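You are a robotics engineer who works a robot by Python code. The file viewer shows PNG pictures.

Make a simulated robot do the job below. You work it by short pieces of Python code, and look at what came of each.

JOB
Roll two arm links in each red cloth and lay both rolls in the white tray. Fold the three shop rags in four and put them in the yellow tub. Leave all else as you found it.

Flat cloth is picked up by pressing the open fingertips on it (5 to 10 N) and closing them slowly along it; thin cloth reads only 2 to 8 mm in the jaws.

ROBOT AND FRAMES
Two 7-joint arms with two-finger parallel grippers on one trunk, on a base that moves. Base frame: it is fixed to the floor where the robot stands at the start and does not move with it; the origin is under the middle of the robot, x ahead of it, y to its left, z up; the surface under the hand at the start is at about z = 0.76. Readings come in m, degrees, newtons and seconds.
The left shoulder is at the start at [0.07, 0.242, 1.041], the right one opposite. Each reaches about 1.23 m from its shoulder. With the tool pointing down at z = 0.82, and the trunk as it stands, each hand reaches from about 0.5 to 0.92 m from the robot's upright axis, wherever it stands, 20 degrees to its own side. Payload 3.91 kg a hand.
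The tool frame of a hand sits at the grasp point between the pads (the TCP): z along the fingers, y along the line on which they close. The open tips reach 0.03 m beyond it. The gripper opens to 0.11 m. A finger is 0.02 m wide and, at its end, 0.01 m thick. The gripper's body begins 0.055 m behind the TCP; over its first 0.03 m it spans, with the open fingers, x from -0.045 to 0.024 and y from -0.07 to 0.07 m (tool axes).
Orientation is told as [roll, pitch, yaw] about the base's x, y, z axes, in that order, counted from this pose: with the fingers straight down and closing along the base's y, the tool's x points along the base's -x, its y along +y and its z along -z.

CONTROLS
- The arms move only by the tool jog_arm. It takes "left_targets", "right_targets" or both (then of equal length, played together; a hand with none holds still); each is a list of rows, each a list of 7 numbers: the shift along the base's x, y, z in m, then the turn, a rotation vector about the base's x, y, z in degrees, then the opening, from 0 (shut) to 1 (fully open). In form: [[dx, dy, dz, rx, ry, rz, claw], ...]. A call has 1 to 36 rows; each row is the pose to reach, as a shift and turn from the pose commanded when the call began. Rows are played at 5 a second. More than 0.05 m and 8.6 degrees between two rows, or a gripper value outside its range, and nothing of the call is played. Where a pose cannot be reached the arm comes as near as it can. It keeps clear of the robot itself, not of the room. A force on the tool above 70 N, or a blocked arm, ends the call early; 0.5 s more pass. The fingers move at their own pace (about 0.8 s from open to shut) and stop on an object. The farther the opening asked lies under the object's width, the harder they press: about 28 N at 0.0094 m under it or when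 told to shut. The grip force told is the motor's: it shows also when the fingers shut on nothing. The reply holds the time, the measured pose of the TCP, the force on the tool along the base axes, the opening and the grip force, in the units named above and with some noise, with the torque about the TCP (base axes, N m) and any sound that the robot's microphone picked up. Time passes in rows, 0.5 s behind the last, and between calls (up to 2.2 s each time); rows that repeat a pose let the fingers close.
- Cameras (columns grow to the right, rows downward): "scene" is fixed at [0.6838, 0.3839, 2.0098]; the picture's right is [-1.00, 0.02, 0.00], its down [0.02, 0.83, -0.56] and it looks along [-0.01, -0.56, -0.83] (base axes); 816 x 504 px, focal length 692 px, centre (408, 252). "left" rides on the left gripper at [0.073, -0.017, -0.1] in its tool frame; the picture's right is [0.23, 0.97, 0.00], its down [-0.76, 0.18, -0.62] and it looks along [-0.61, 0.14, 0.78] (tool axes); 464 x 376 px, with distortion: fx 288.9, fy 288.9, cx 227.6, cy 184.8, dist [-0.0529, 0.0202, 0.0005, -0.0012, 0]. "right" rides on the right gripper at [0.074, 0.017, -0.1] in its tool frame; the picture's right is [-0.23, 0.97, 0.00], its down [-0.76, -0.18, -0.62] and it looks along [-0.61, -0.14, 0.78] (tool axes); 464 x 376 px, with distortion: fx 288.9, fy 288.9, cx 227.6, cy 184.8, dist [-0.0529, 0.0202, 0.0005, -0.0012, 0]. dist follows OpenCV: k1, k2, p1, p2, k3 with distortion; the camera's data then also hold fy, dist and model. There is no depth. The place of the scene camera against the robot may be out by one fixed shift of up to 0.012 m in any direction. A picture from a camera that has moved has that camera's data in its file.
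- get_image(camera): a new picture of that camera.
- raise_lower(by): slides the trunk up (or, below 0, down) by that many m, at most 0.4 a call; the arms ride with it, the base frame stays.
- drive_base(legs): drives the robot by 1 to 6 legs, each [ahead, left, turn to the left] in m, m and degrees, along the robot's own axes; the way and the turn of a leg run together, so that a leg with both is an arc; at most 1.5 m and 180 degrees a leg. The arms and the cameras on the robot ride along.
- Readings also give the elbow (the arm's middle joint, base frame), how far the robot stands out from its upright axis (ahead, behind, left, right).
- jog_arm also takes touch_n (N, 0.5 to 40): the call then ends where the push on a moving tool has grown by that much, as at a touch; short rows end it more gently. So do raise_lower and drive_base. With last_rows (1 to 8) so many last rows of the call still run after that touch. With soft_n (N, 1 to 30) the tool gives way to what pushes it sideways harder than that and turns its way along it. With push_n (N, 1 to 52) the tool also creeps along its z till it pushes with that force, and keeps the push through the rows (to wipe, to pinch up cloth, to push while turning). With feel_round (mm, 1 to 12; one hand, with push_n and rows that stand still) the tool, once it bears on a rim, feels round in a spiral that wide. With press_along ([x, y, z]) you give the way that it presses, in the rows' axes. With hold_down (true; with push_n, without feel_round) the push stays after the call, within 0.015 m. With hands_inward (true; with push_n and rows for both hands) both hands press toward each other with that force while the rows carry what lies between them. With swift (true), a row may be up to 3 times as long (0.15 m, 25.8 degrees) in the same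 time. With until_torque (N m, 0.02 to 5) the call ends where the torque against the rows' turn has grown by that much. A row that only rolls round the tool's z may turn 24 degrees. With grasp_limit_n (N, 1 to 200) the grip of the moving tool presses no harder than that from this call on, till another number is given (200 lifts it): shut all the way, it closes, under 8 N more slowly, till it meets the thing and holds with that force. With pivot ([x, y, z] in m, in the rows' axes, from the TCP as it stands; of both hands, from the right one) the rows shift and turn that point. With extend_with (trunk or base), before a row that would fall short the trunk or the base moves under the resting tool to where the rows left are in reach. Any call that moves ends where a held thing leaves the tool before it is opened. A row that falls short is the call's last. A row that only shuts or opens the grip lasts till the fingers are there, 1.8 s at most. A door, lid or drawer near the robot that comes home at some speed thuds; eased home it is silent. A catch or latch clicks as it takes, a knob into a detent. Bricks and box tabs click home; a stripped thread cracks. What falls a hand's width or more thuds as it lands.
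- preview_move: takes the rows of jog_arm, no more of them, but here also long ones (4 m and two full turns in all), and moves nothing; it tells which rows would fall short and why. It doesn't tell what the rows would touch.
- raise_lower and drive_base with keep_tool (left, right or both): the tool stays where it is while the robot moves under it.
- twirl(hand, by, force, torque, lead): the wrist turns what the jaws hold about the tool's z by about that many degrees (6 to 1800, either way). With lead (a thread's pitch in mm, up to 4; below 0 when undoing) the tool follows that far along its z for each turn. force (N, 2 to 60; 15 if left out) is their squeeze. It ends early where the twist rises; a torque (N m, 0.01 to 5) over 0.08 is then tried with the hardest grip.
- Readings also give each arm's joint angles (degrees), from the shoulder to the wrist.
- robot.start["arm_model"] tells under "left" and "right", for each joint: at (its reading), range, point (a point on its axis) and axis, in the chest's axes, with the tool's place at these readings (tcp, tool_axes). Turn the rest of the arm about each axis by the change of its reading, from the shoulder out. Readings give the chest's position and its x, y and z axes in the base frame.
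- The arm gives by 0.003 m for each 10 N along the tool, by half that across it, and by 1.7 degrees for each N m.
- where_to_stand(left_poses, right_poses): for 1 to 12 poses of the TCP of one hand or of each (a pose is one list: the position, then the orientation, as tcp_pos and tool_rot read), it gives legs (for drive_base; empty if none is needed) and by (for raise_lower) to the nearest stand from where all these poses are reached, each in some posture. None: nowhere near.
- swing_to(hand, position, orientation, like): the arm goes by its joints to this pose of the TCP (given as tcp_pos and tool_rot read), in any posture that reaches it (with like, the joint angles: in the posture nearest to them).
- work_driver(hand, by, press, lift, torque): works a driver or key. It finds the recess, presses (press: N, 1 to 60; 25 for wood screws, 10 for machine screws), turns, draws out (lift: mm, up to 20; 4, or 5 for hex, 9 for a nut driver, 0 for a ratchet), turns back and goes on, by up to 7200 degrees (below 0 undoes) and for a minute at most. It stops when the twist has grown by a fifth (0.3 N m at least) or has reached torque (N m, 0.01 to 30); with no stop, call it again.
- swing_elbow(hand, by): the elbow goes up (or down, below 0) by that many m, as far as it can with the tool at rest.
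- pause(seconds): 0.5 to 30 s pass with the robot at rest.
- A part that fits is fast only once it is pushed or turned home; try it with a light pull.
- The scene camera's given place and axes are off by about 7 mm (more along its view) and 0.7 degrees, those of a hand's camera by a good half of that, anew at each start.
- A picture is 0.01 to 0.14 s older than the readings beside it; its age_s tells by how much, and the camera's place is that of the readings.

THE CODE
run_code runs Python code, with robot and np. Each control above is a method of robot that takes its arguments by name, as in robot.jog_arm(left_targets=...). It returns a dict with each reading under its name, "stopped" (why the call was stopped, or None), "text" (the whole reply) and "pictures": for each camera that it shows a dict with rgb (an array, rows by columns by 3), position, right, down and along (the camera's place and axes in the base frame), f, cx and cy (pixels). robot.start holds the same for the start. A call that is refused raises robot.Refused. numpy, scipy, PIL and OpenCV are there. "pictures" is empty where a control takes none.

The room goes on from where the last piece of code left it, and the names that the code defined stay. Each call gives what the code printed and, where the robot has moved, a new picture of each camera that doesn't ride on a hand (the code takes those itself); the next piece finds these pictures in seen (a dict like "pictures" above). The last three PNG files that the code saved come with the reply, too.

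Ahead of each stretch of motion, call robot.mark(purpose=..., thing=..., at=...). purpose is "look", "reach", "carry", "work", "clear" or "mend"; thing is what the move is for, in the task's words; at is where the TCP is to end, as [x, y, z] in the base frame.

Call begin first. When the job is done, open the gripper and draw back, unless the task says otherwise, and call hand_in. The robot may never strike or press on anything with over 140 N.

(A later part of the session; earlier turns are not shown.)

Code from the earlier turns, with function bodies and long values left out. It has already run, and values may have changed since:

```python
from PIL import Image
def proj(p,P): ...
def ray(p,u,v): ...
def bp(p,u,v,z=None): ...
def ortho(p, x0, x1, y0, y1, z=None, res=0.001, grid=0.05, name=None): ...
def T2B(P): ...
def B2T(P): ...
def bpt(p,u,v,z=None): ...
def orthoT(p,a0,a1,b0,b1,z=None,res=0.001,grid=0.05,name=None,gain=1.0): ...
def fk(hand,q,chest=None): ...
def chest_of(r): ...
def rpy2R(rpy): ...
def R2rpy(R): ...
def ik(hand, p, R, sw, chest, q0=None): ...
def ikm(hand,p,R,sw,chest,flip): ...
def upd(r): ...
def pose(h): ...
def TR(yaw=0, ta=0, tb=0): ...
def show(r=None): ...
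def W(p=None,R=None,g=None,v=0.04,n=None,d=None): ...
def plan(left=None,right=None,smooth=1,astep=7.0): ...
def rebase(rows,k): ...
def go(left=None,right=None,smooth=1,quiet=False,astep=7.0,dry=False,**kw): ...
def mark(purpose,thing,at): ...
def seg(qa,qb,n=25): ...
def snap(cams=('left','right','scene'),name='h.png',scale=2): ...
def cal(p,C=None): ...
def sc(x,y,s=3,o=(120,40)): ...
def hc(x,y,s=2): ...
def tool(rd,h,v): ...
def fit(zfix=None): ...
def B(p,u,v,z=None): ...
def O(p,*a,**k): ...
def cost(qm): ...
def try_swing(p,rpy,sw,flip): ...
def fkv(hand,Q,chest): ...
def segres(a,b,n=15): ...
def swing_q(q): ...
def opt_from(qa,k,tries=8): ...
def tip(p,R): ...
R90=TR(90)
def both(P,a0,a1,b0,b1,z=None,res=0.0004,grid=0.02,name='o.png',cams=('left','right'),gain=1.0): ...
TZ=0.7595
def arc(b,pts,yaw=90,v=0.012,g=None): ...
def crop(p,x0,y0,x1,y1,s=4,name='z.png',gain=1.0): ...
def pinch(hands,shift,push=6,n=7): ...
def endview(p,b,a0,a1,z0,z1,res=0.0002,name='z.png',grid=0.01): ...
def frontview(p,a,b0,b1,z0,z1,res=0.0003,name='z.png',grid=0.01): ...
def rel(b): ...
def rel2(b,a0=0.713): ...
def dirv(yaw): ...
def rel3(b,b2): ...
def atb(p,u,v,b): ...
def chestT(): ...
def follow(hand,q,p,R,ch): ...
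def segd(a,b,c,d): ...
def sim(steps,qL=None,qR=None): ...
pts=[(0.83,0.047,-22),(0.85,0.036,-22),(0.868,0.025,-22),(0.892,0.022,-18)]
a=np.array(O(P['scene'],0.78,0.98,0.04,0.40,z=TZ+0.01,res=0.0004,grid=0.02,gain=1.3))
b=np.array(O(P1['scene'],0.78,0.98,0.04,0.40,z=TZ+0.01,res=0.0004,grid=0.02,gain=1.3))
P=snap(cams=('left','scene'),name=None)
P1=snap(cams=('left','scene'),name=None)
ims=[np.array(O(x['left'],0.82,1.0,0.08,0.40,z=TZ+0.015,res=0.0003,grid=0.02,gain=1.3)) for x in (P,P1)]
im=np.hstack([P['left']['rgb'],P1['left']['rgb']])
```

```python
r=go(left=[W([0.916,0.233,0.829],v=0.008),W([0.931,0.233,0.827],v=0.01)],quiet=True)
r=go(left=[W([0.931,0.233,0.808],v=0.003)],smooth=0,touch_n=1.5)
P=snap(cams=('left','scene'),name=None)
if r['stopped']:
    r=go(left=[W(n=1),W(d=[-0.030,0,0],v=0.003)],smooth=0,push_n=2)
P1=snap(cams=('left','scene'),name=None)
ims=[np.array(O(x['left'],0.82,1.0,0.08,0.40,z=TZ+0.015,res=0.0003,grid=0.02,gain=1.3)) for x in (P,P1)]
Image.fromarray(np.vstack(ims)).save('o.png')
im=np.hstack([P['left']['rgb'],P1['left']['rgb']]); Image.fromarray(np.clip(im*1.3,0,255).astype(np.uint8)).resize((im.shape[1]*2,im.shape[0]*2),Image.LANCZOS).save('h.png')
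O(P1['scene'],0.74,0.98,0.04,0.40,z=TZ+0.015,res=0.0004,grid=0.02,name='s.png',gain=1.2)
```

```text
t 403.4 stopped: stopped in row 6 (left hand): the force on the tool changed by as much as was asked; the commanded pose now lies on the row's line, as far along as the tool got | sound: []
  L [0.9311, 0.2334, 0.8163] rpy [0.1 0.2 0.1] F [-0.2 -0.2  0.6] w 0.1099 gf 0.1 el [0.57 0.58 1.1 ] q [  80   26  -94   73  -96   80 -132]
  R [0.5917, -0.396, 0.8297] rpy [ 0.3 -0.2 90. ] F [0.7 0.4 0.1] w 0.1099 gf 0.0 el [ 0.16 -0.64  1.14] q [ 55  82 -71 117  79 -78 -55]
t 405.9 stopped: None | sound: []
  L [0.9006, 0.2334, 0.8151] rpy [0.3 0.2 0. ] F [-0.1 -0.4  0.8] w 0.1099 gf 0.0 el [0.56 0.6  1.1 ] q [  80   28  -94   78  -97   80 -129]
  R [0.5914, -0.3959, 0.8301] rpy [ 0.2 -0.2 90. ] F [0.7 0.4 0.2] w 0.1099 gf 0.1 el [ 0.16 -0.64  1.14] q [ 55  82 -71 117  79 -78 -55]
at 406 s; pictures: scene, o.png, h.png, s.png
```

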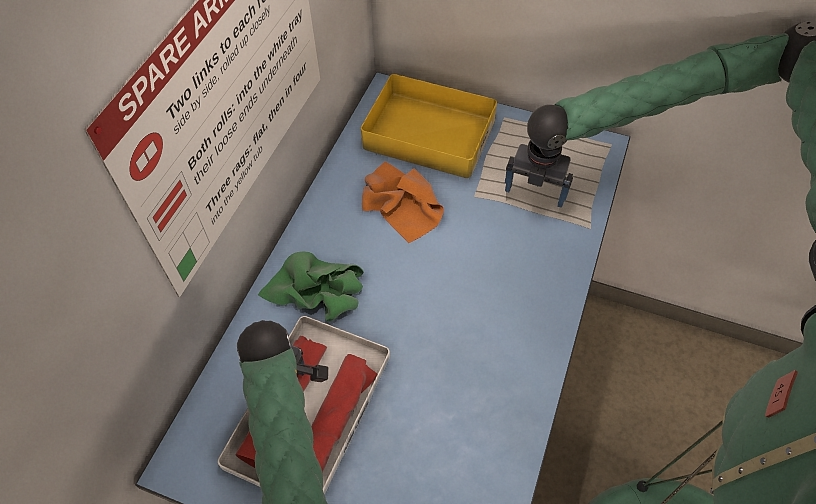

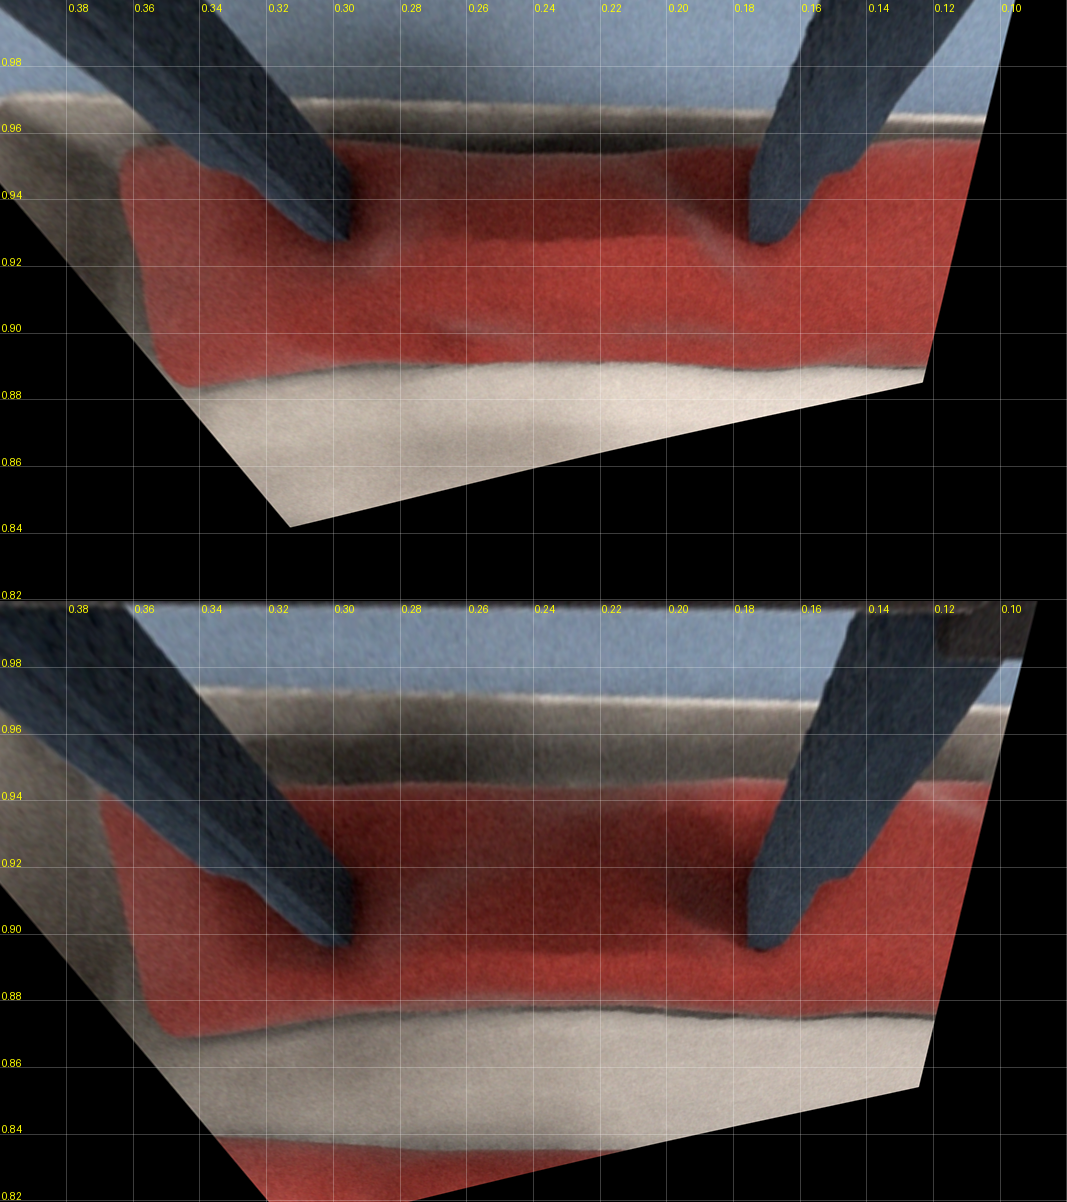

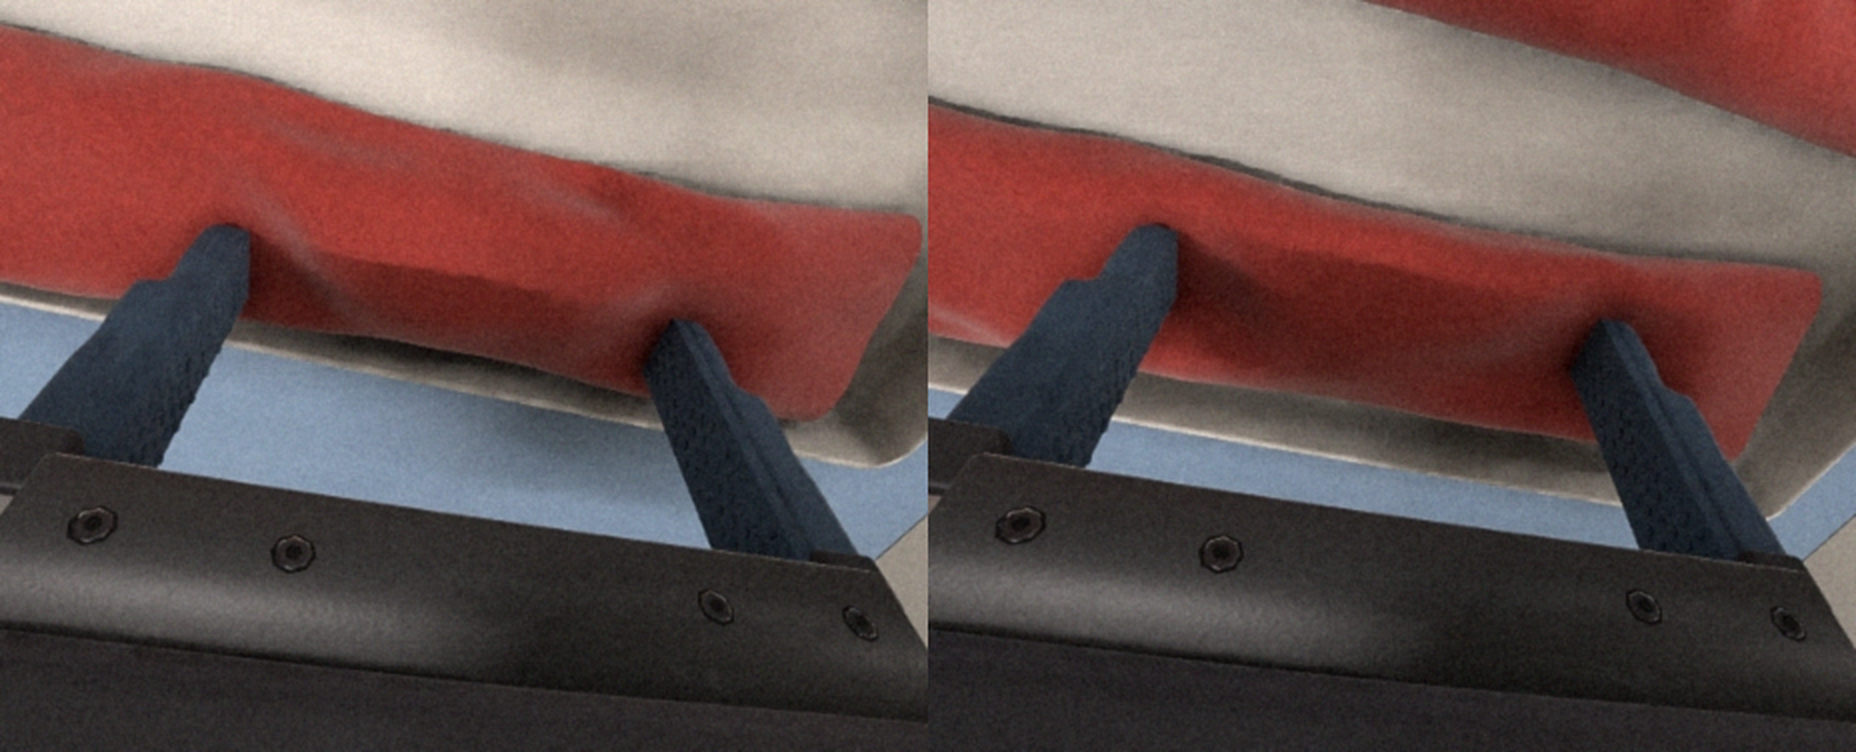

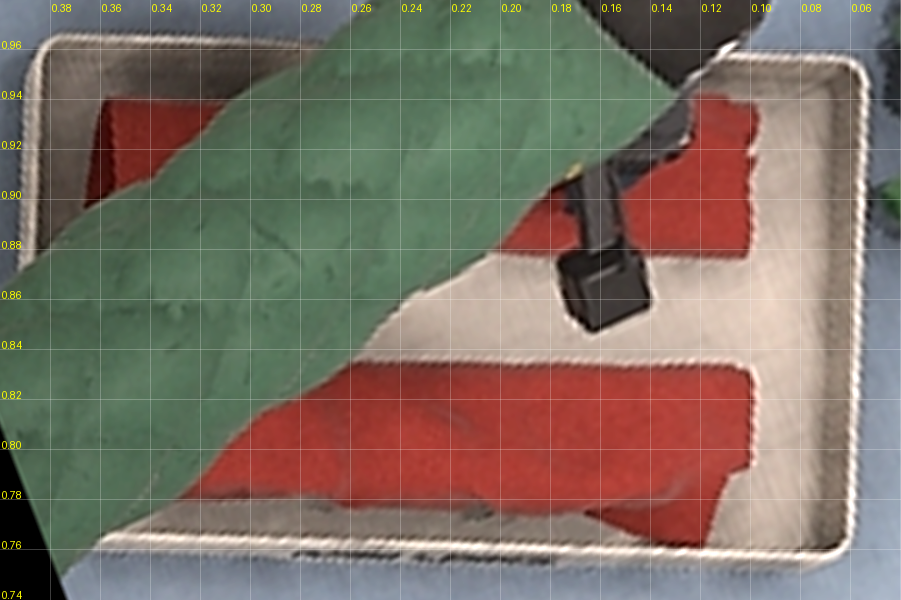

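```python
mark('clear','roll 1',[0.52,0.24,0.88])
r=go(left=[W([0.90,0.233,0.85],v=0.015),W([0.72,0.236,0.88],TR(45),g=0.06,v=0.035),W([0.52,0.24,0.87],R90,g=0.022,v=0.035)],astep=8)
P=snap(cams=('scene',),name=None)
O(P['scene'],0.72,0.98,0.04,0.40,z=TZ+0.012,res=0.00025,grid=0.02,name='s.png',gain=1.3)
```

```text
t 410.0 stopped: None | sound: []
  L [0.52, 0.2395, 0.8702] rpy [-0.1  0.  90.1] F [-0.4  0.1 -0.4] w 0.0587 gf 0.1 el [0.46 0.74 1.09] q [  76   46  -92  134 -106   88   -2]
  R [0.5916, -0.396, 0.8299] rpy [ 0.2 -0.2 90. ] F [0.9 0.6 0. ] w 0.1099 gf 0.1 el [ 0.16 -0.64  1.14] q [ 55  82 -71 116  79 -78 -55]
at 410 s; pictures: scene, s.png
```

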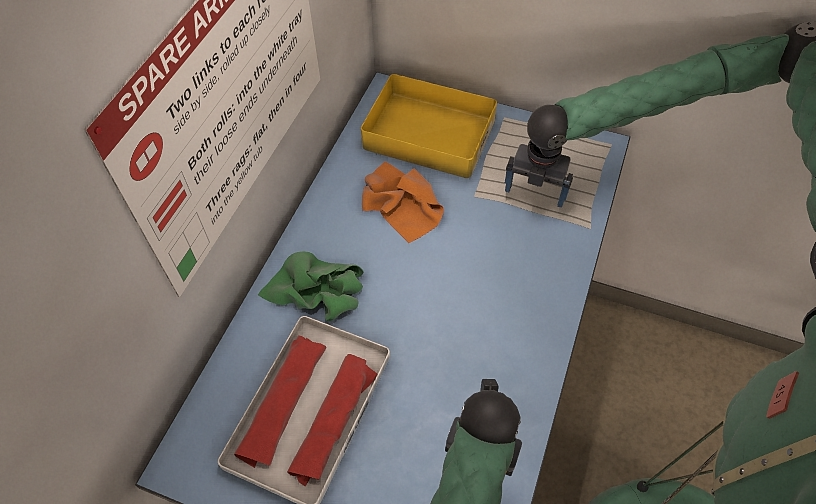

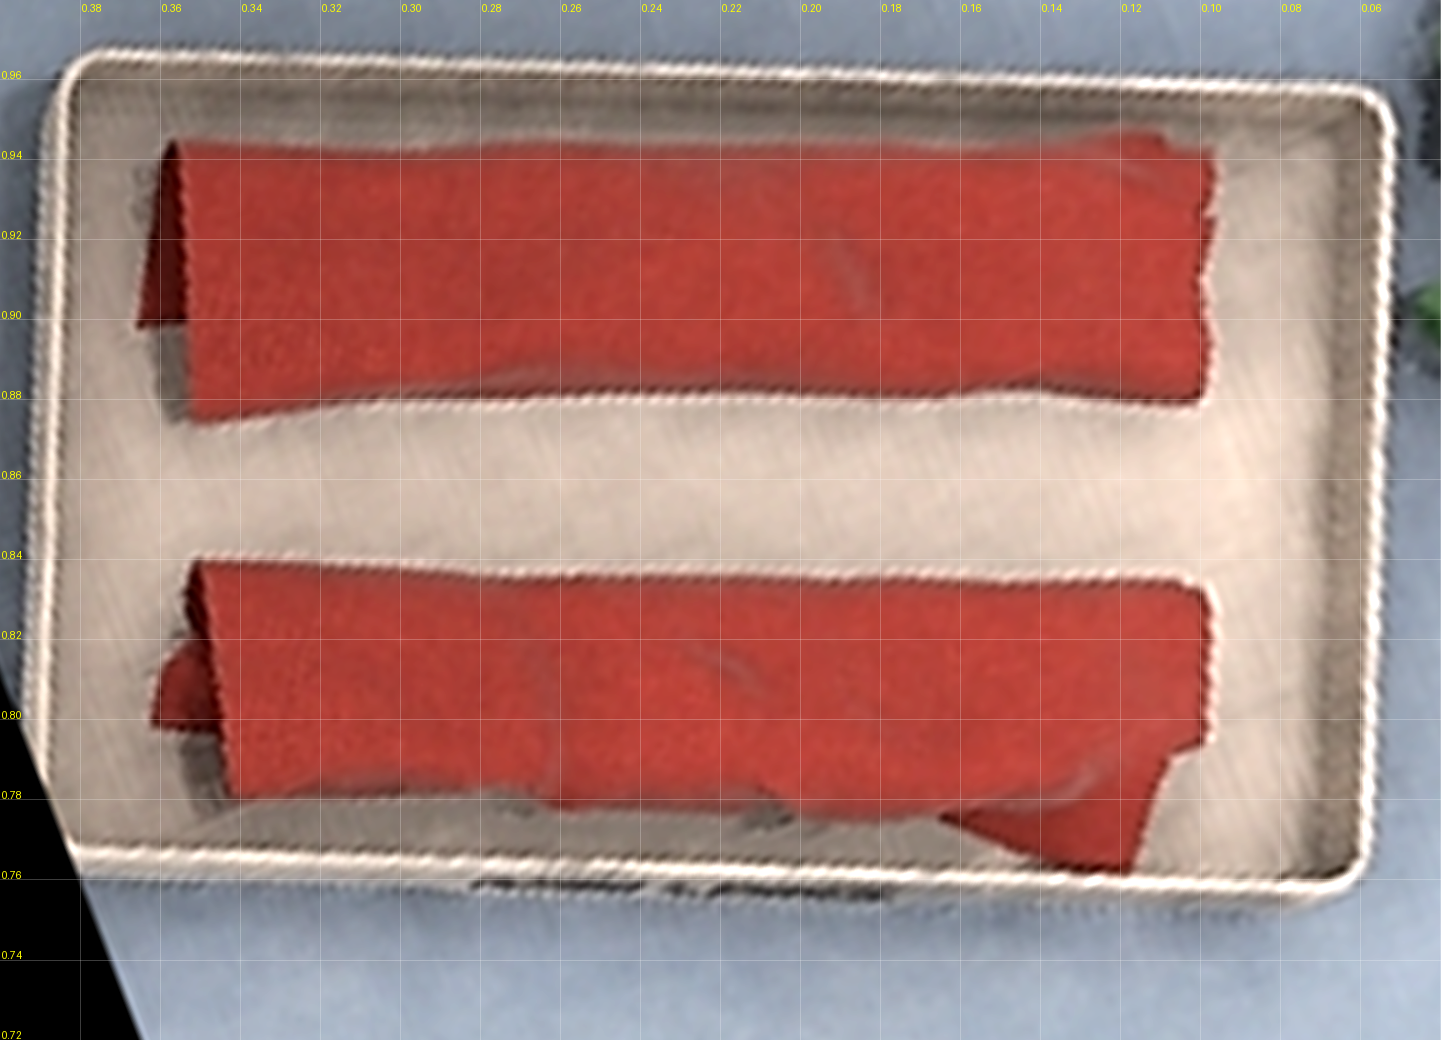

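```python
mark('carry','striped rag: slide it to where both hands reach',[0.592,0.012,0.792])
r=go(right=[W([0.592,-0.396,0.7935],v=0.014)],quiet=True,grasp_limit_n=200)
r=go(right=[W(n=3),W(d=[0,0.01,0],v=0.005),W(d=[0,0.03,0],v=0.015),W(d=[0,0.34,0],v=0.022),W(d=[0,0.028,0],v=0.012)],smooth=1,push_n=4)
P=snap()
O(P['scene'],0.40,0.82,-0.40,0.16,res=0.0005,grid=0.02,name='s.png')
```

```text
t 417.8 stopped: None | sound: []
  L [0.5204, 0.2408, 0.8697] rpy [-0.1 -0.2 90.1] F [-0.5 -0.4 -0.4] w 0.0228 gf 0.3 el [0.46 0.74 1.09] q [  76   46  -92  134 -106   88   -2]
  R [0.5919, 0.0136, 0.7921] rpy [ 0.1  0.  89.9] F [ 0.2 -0.2  4.1] w 0.1099 gf 0.0 el [ 0.41 -0.46  0.96] q [ 54  43 -73 122  64 -96 -16]
at 418 s; pictures: scene, h.png, s.png
```

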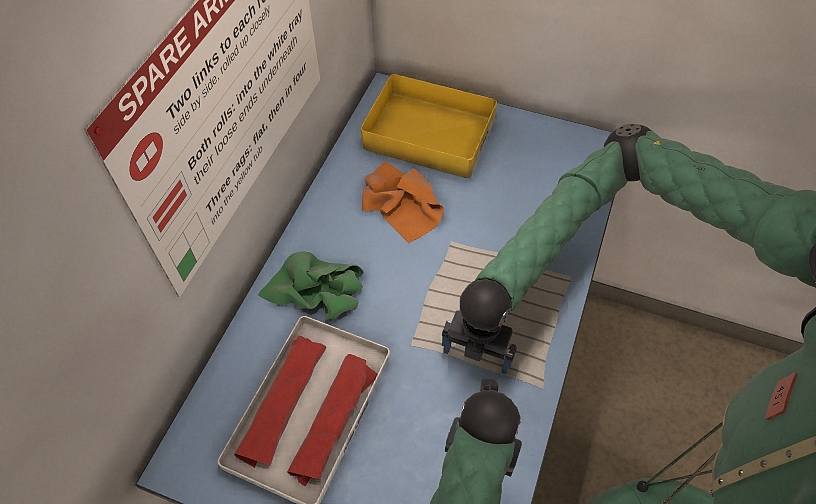

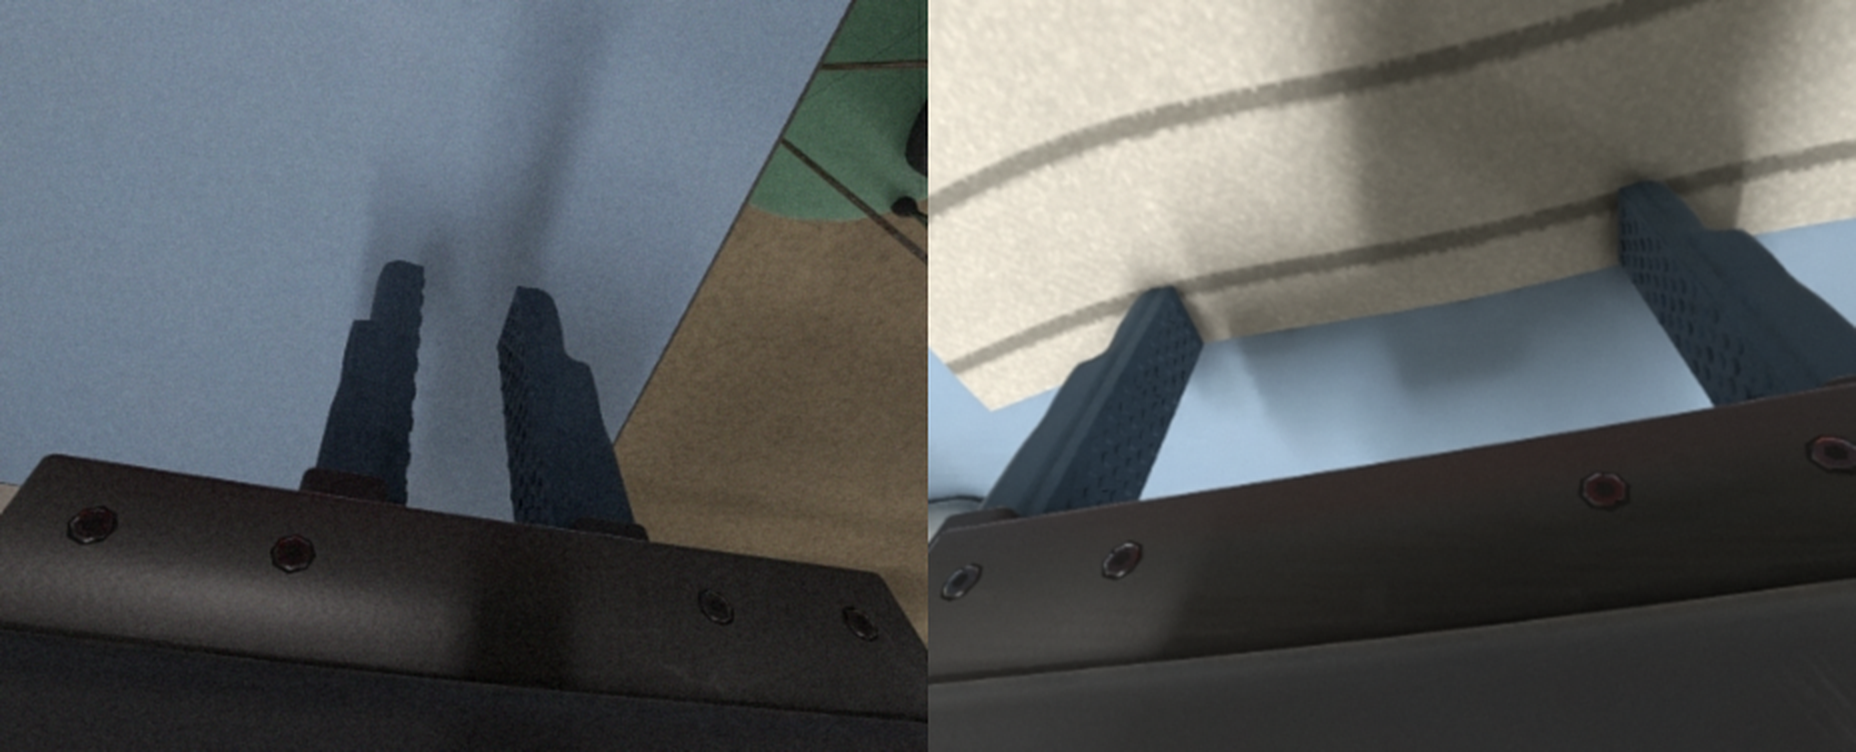

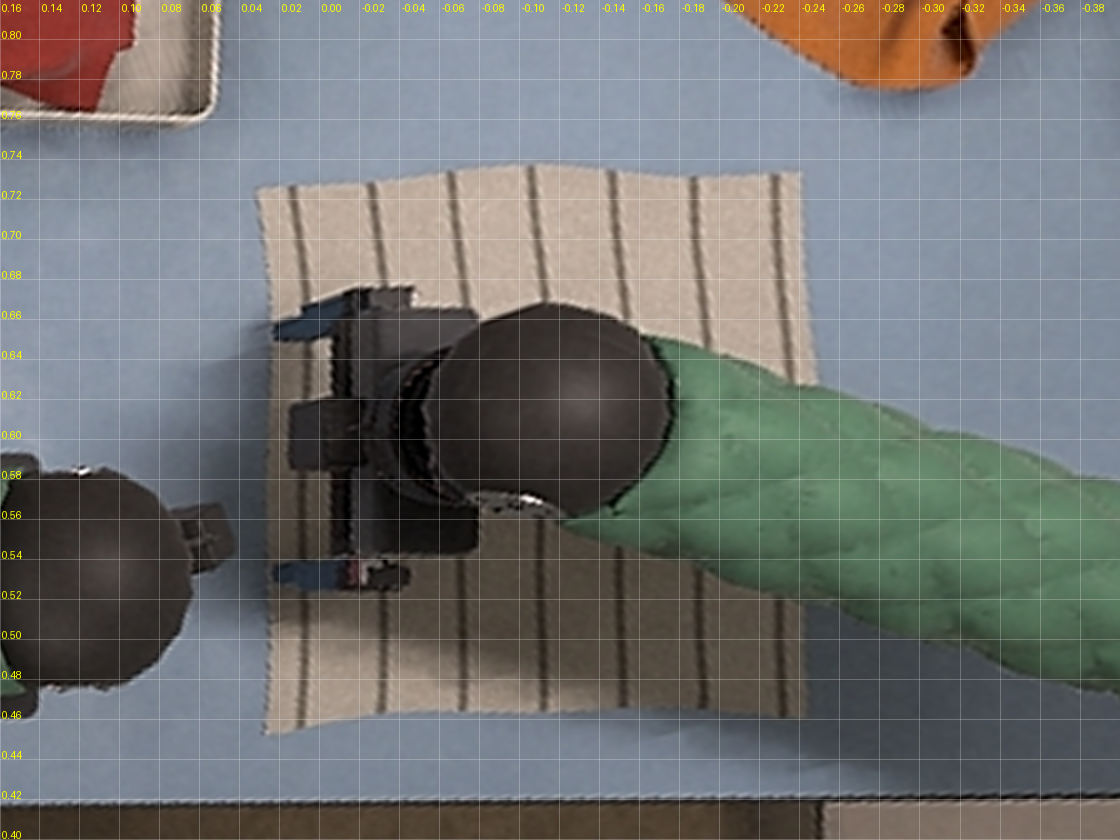

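```python
mark('reach','striped rag: near corners',[0.469,0.015,0.7932])
r=go(left=[W([0.515,0.225,0.868],v=0.03),W([0.469,0.015,0.825],R90,g=0.022,v=0.035)],right=[W([0.588,0.005,0.825],v=0.02),W([0.475,-0.232,0.825],R90,g=0.022,v=0.035)],grasp_limit_n=200)
P=snap()
a=np.array(O(P['left'],0.42,0.56,-0.05,0.07,res=0.0002,grid=0.01)); b=np.array(O(P['right'],0.42,0.56,-0.29,-0.17,res=0.0002,grid=0.01))
Image.fromarray(np.hstack([a,b])).save('o.png')
```

```text
t 420.3 stopped: None | sound: []
  L [0.469, 0.0147, 0.8249] rpy [-0.1  0.  90.1] F [-0.3 -0.1 -0.6] w 0.0228 gf 0.1 el [0.57 0.51 1.02] q [  72   18  -95  124 -111   91   16]
  R [0.4747, -0.2331, 0.8235] rpy [-0.2 -0.1 90. ] F [0.8 0.7 0.3] w 0.0221 gf 0.1 el [ 0.18 -0.63  1.1 ] q [ 47  78 -68 137  68 -82 -31]
at 420 s; pictures: scene, h.png, o.png
```

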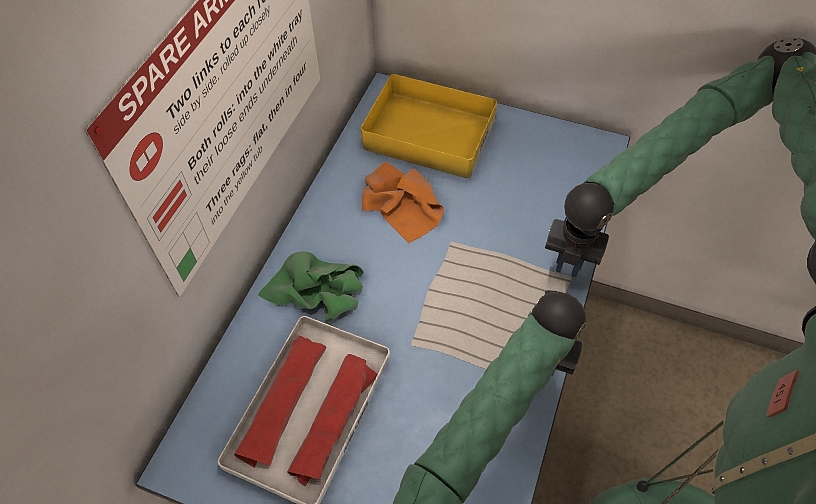

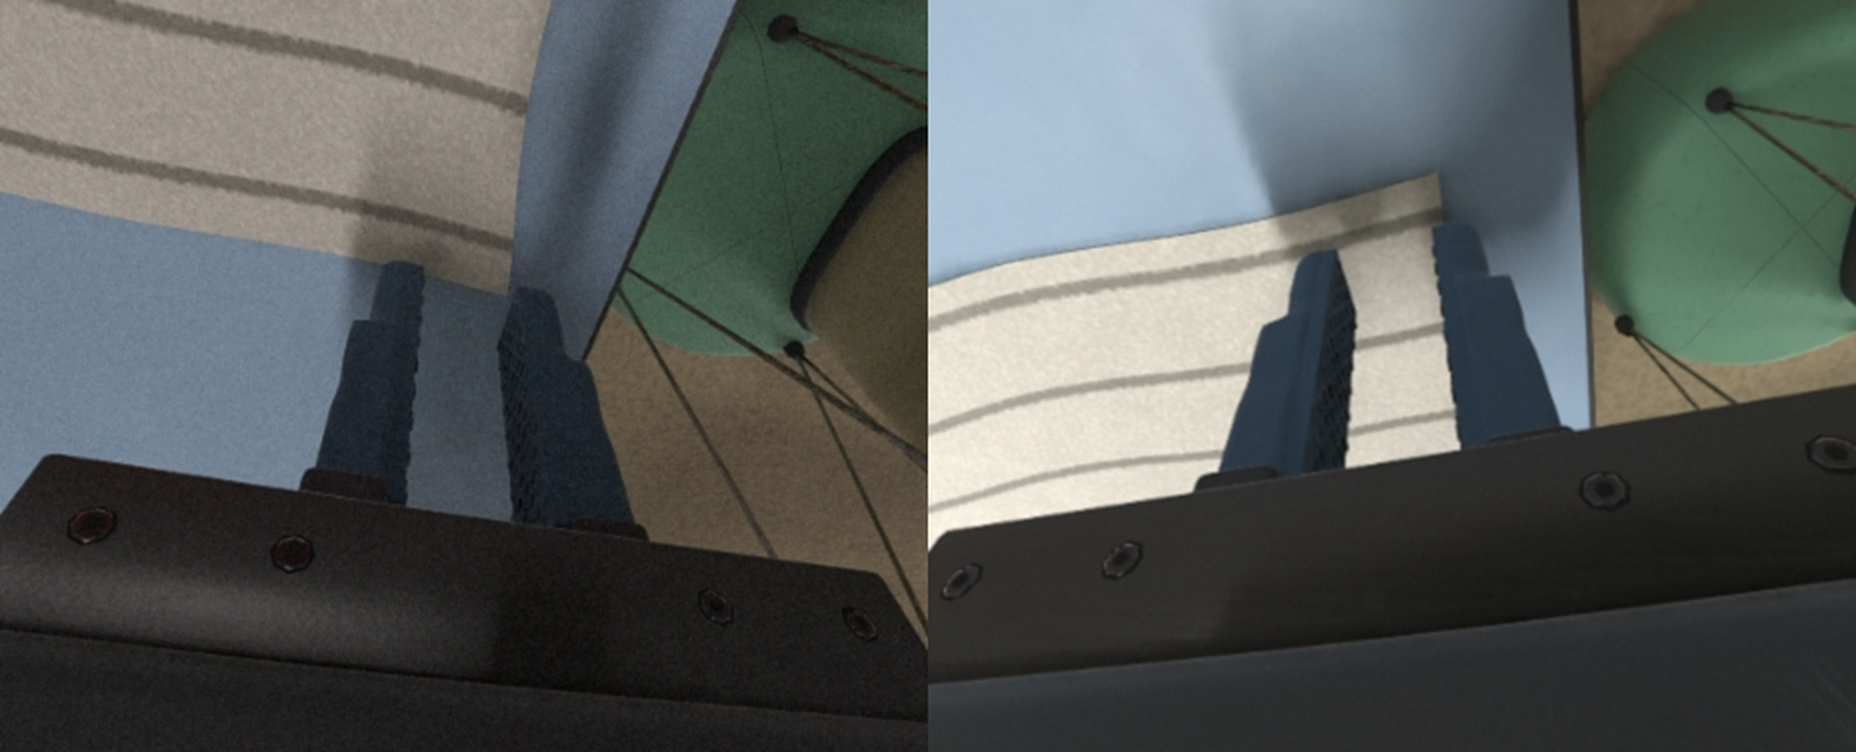

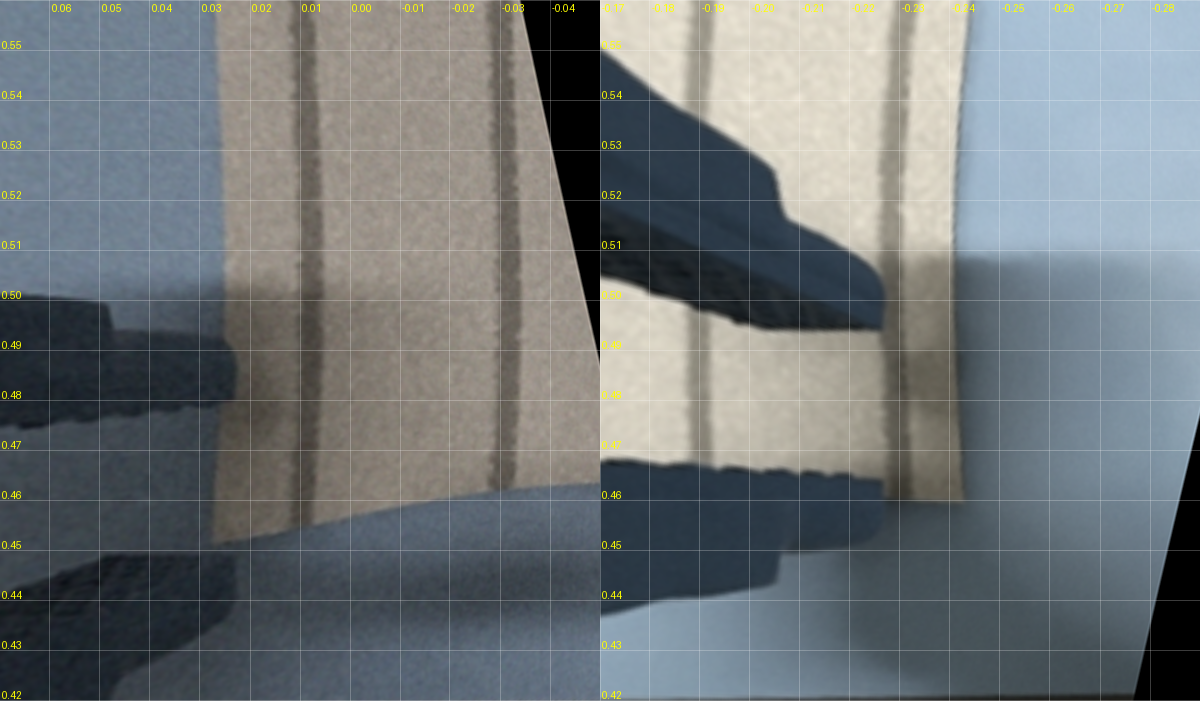

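```python
go(left=[W([0.469,0.016,0.7932],v=0.014)],right=[W([0.475,-0.231,0.7932],v=0.014)],quiet=True)
r=pinch(('left','right'),[0.008,0,0],n=5)
P=snap()
```

```text
t 423.8 stopped: None | sound: []
  L [0.4763, 0.0151, 0.792] rpy [ 0.1  0.  89.6] F [-2.2 -0.2  5.8] w 0.0 gf 21.6 el [0.56 0.51 1.01] q [  70   18  -96  122 -113   89   14]
  R [0.4832, -0.2308, 0.792] rpy [ 0.1 -0.3 90. ] F [-0.4 -0.1  6.6] w 0.0 gf 22.0 el [ 0.19 -0.63  1.08] q [ 45  76 -69 135  66 -80 -32]
at 424 s; pictures: scene, h.png
```

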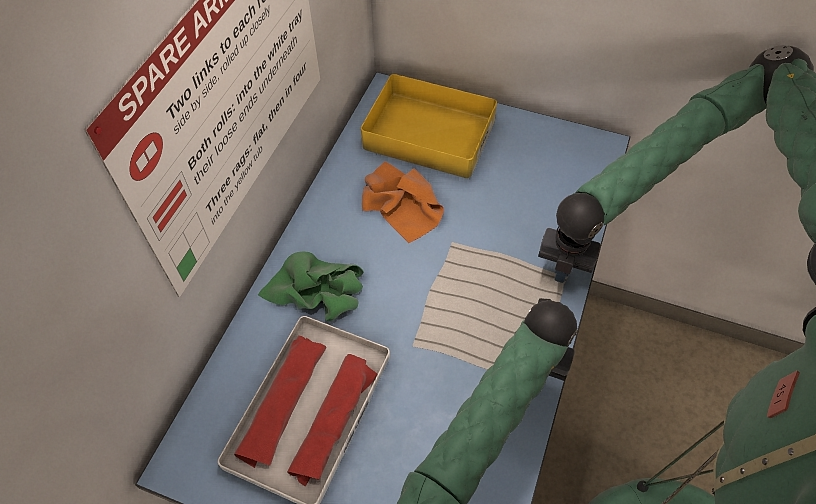

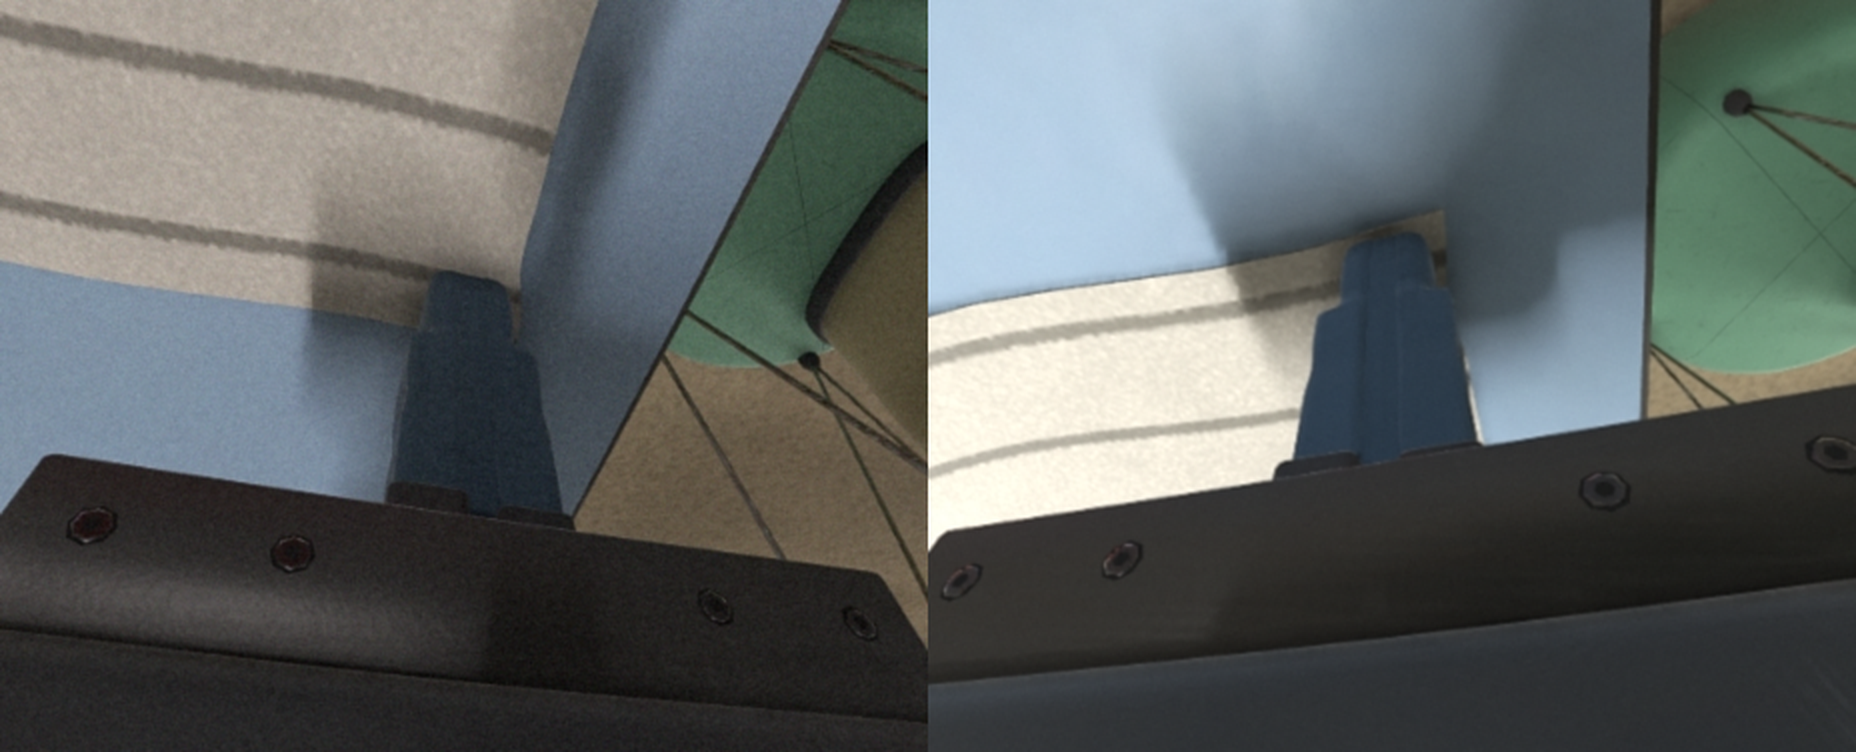

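```python
mark('mend','striped rag: pinch the near corners anew',[0.473,0.016,0.7932])
r=go(left=[W(d=[0,0,0.008],v=0.004),W(d=[-0.003,0,0],g=0.034,n=2)],right=[W(d=[0,0,0.008],v=0.004),W(d=[-0.003,0,0],g=0.034,n=2)],smooth=0)
P=snap()
a=np.array(O(P['left'],0.42,0.56,-0.05,0.07,res=0.0002,grid=0.01)); b=np.array(O(P['right'],0.42,0.56,-0.29,-0.17,res=0.0002,grid=0.01))
Image.fromarray(np.hstack([a,b])).save('o.png')
O(P['scene'],0.40,0.82,-0.40,0.16,res=0.0005,grid=0.02,name='s.png')
```

```text
t 425.2 stopped: None | sound: []
  L [0.4739, 0.0156, 0.7977] rpy [ 0.2  0.2 89.8] F [-0.1 -0.4 -0.6] w 0.034 gf 0.1 el [0.56 0.51 1.01] q [  70   18  -96  122 -113   89   15]
  R [0.48, -0.2317, 0.7981] rpy [ 0.1 -0.3 90. ] F [0.4 0.4 0.1] w 0.034 gf 0.1 el [ 0.19 -0.63  1.09] q [ 45  77 -69 136  67 -80 -32]
at 425 s; pictures: scene, h.png, o.png, s.png
```

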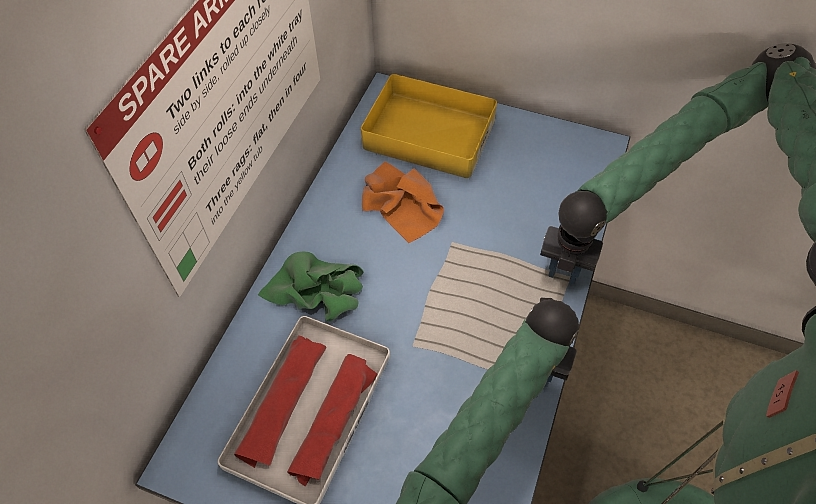

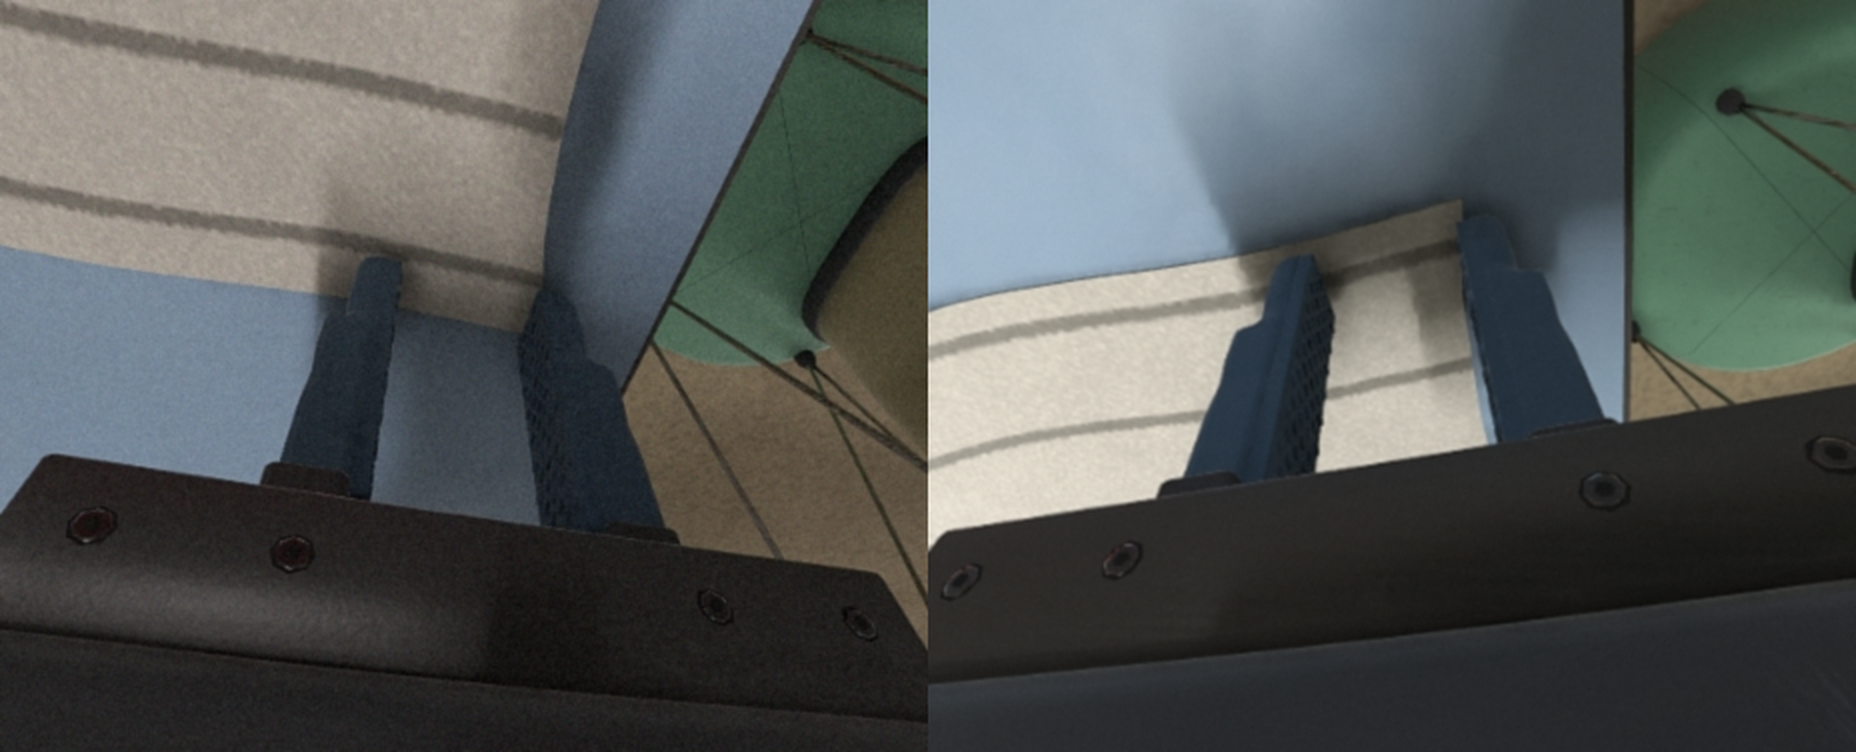

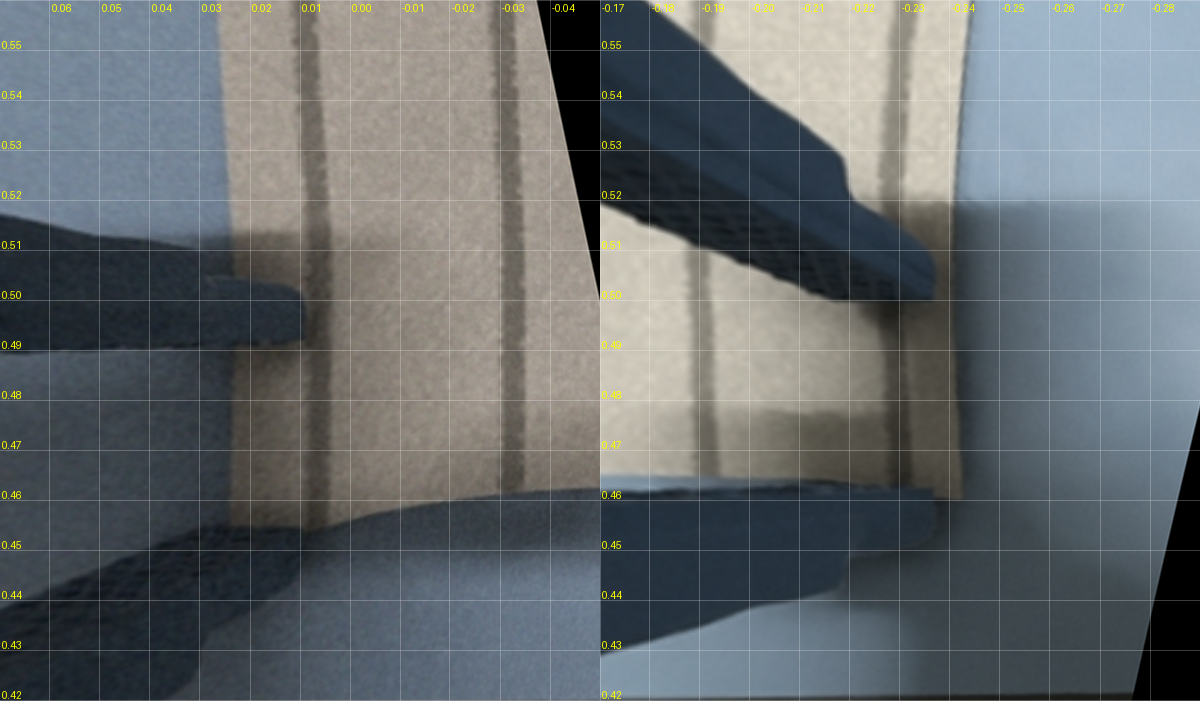

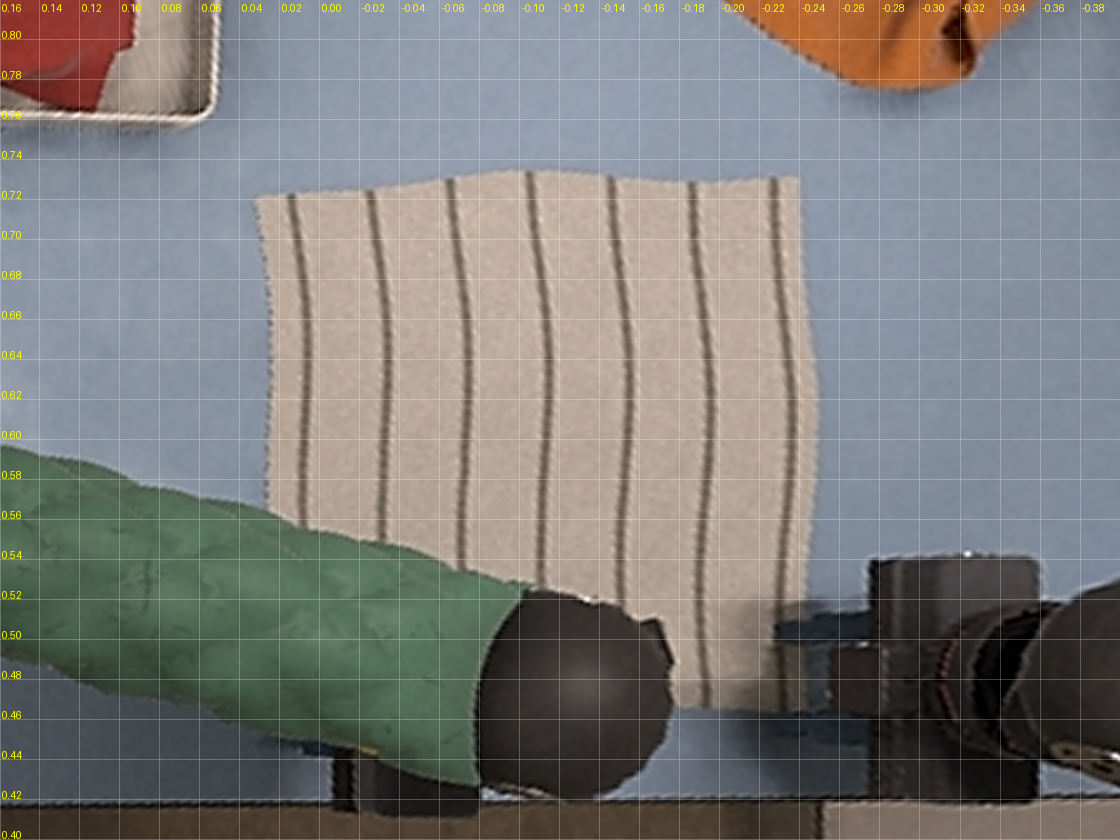

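```python
go(left=[W([0.4745,0.013,0.7932],v=0.004)],right=[W([0.4845,-0.230,0.7932],v=0.004)],quiet=True,smooth=0)
r=pinch(('left','right'),[0.010,0,0],push=7,n=9)
P=snap()
```

```text
t 435.5 stopped: None | sound: []
  L [0.4848, 0.0125, 0.792] rpy [-0.   0.2 89.8] F [-2.2 -0.   9.4] w 0.0026 gf 9.4 el [0.56 0.51 1.01] q [  70   18  -96  121 -113   89   13]
  R [0.4947, -0.2302, 0.792] rpy [ 0.  -0.3 89.9] F [1.1 2.3 5.4] w 0.0026 gf 14.4 el [ 0.2  -0.63  1.08] q [ 45  76 -69 134  66 -81 -32]
at 436 s; pictures: scene, h.png
```

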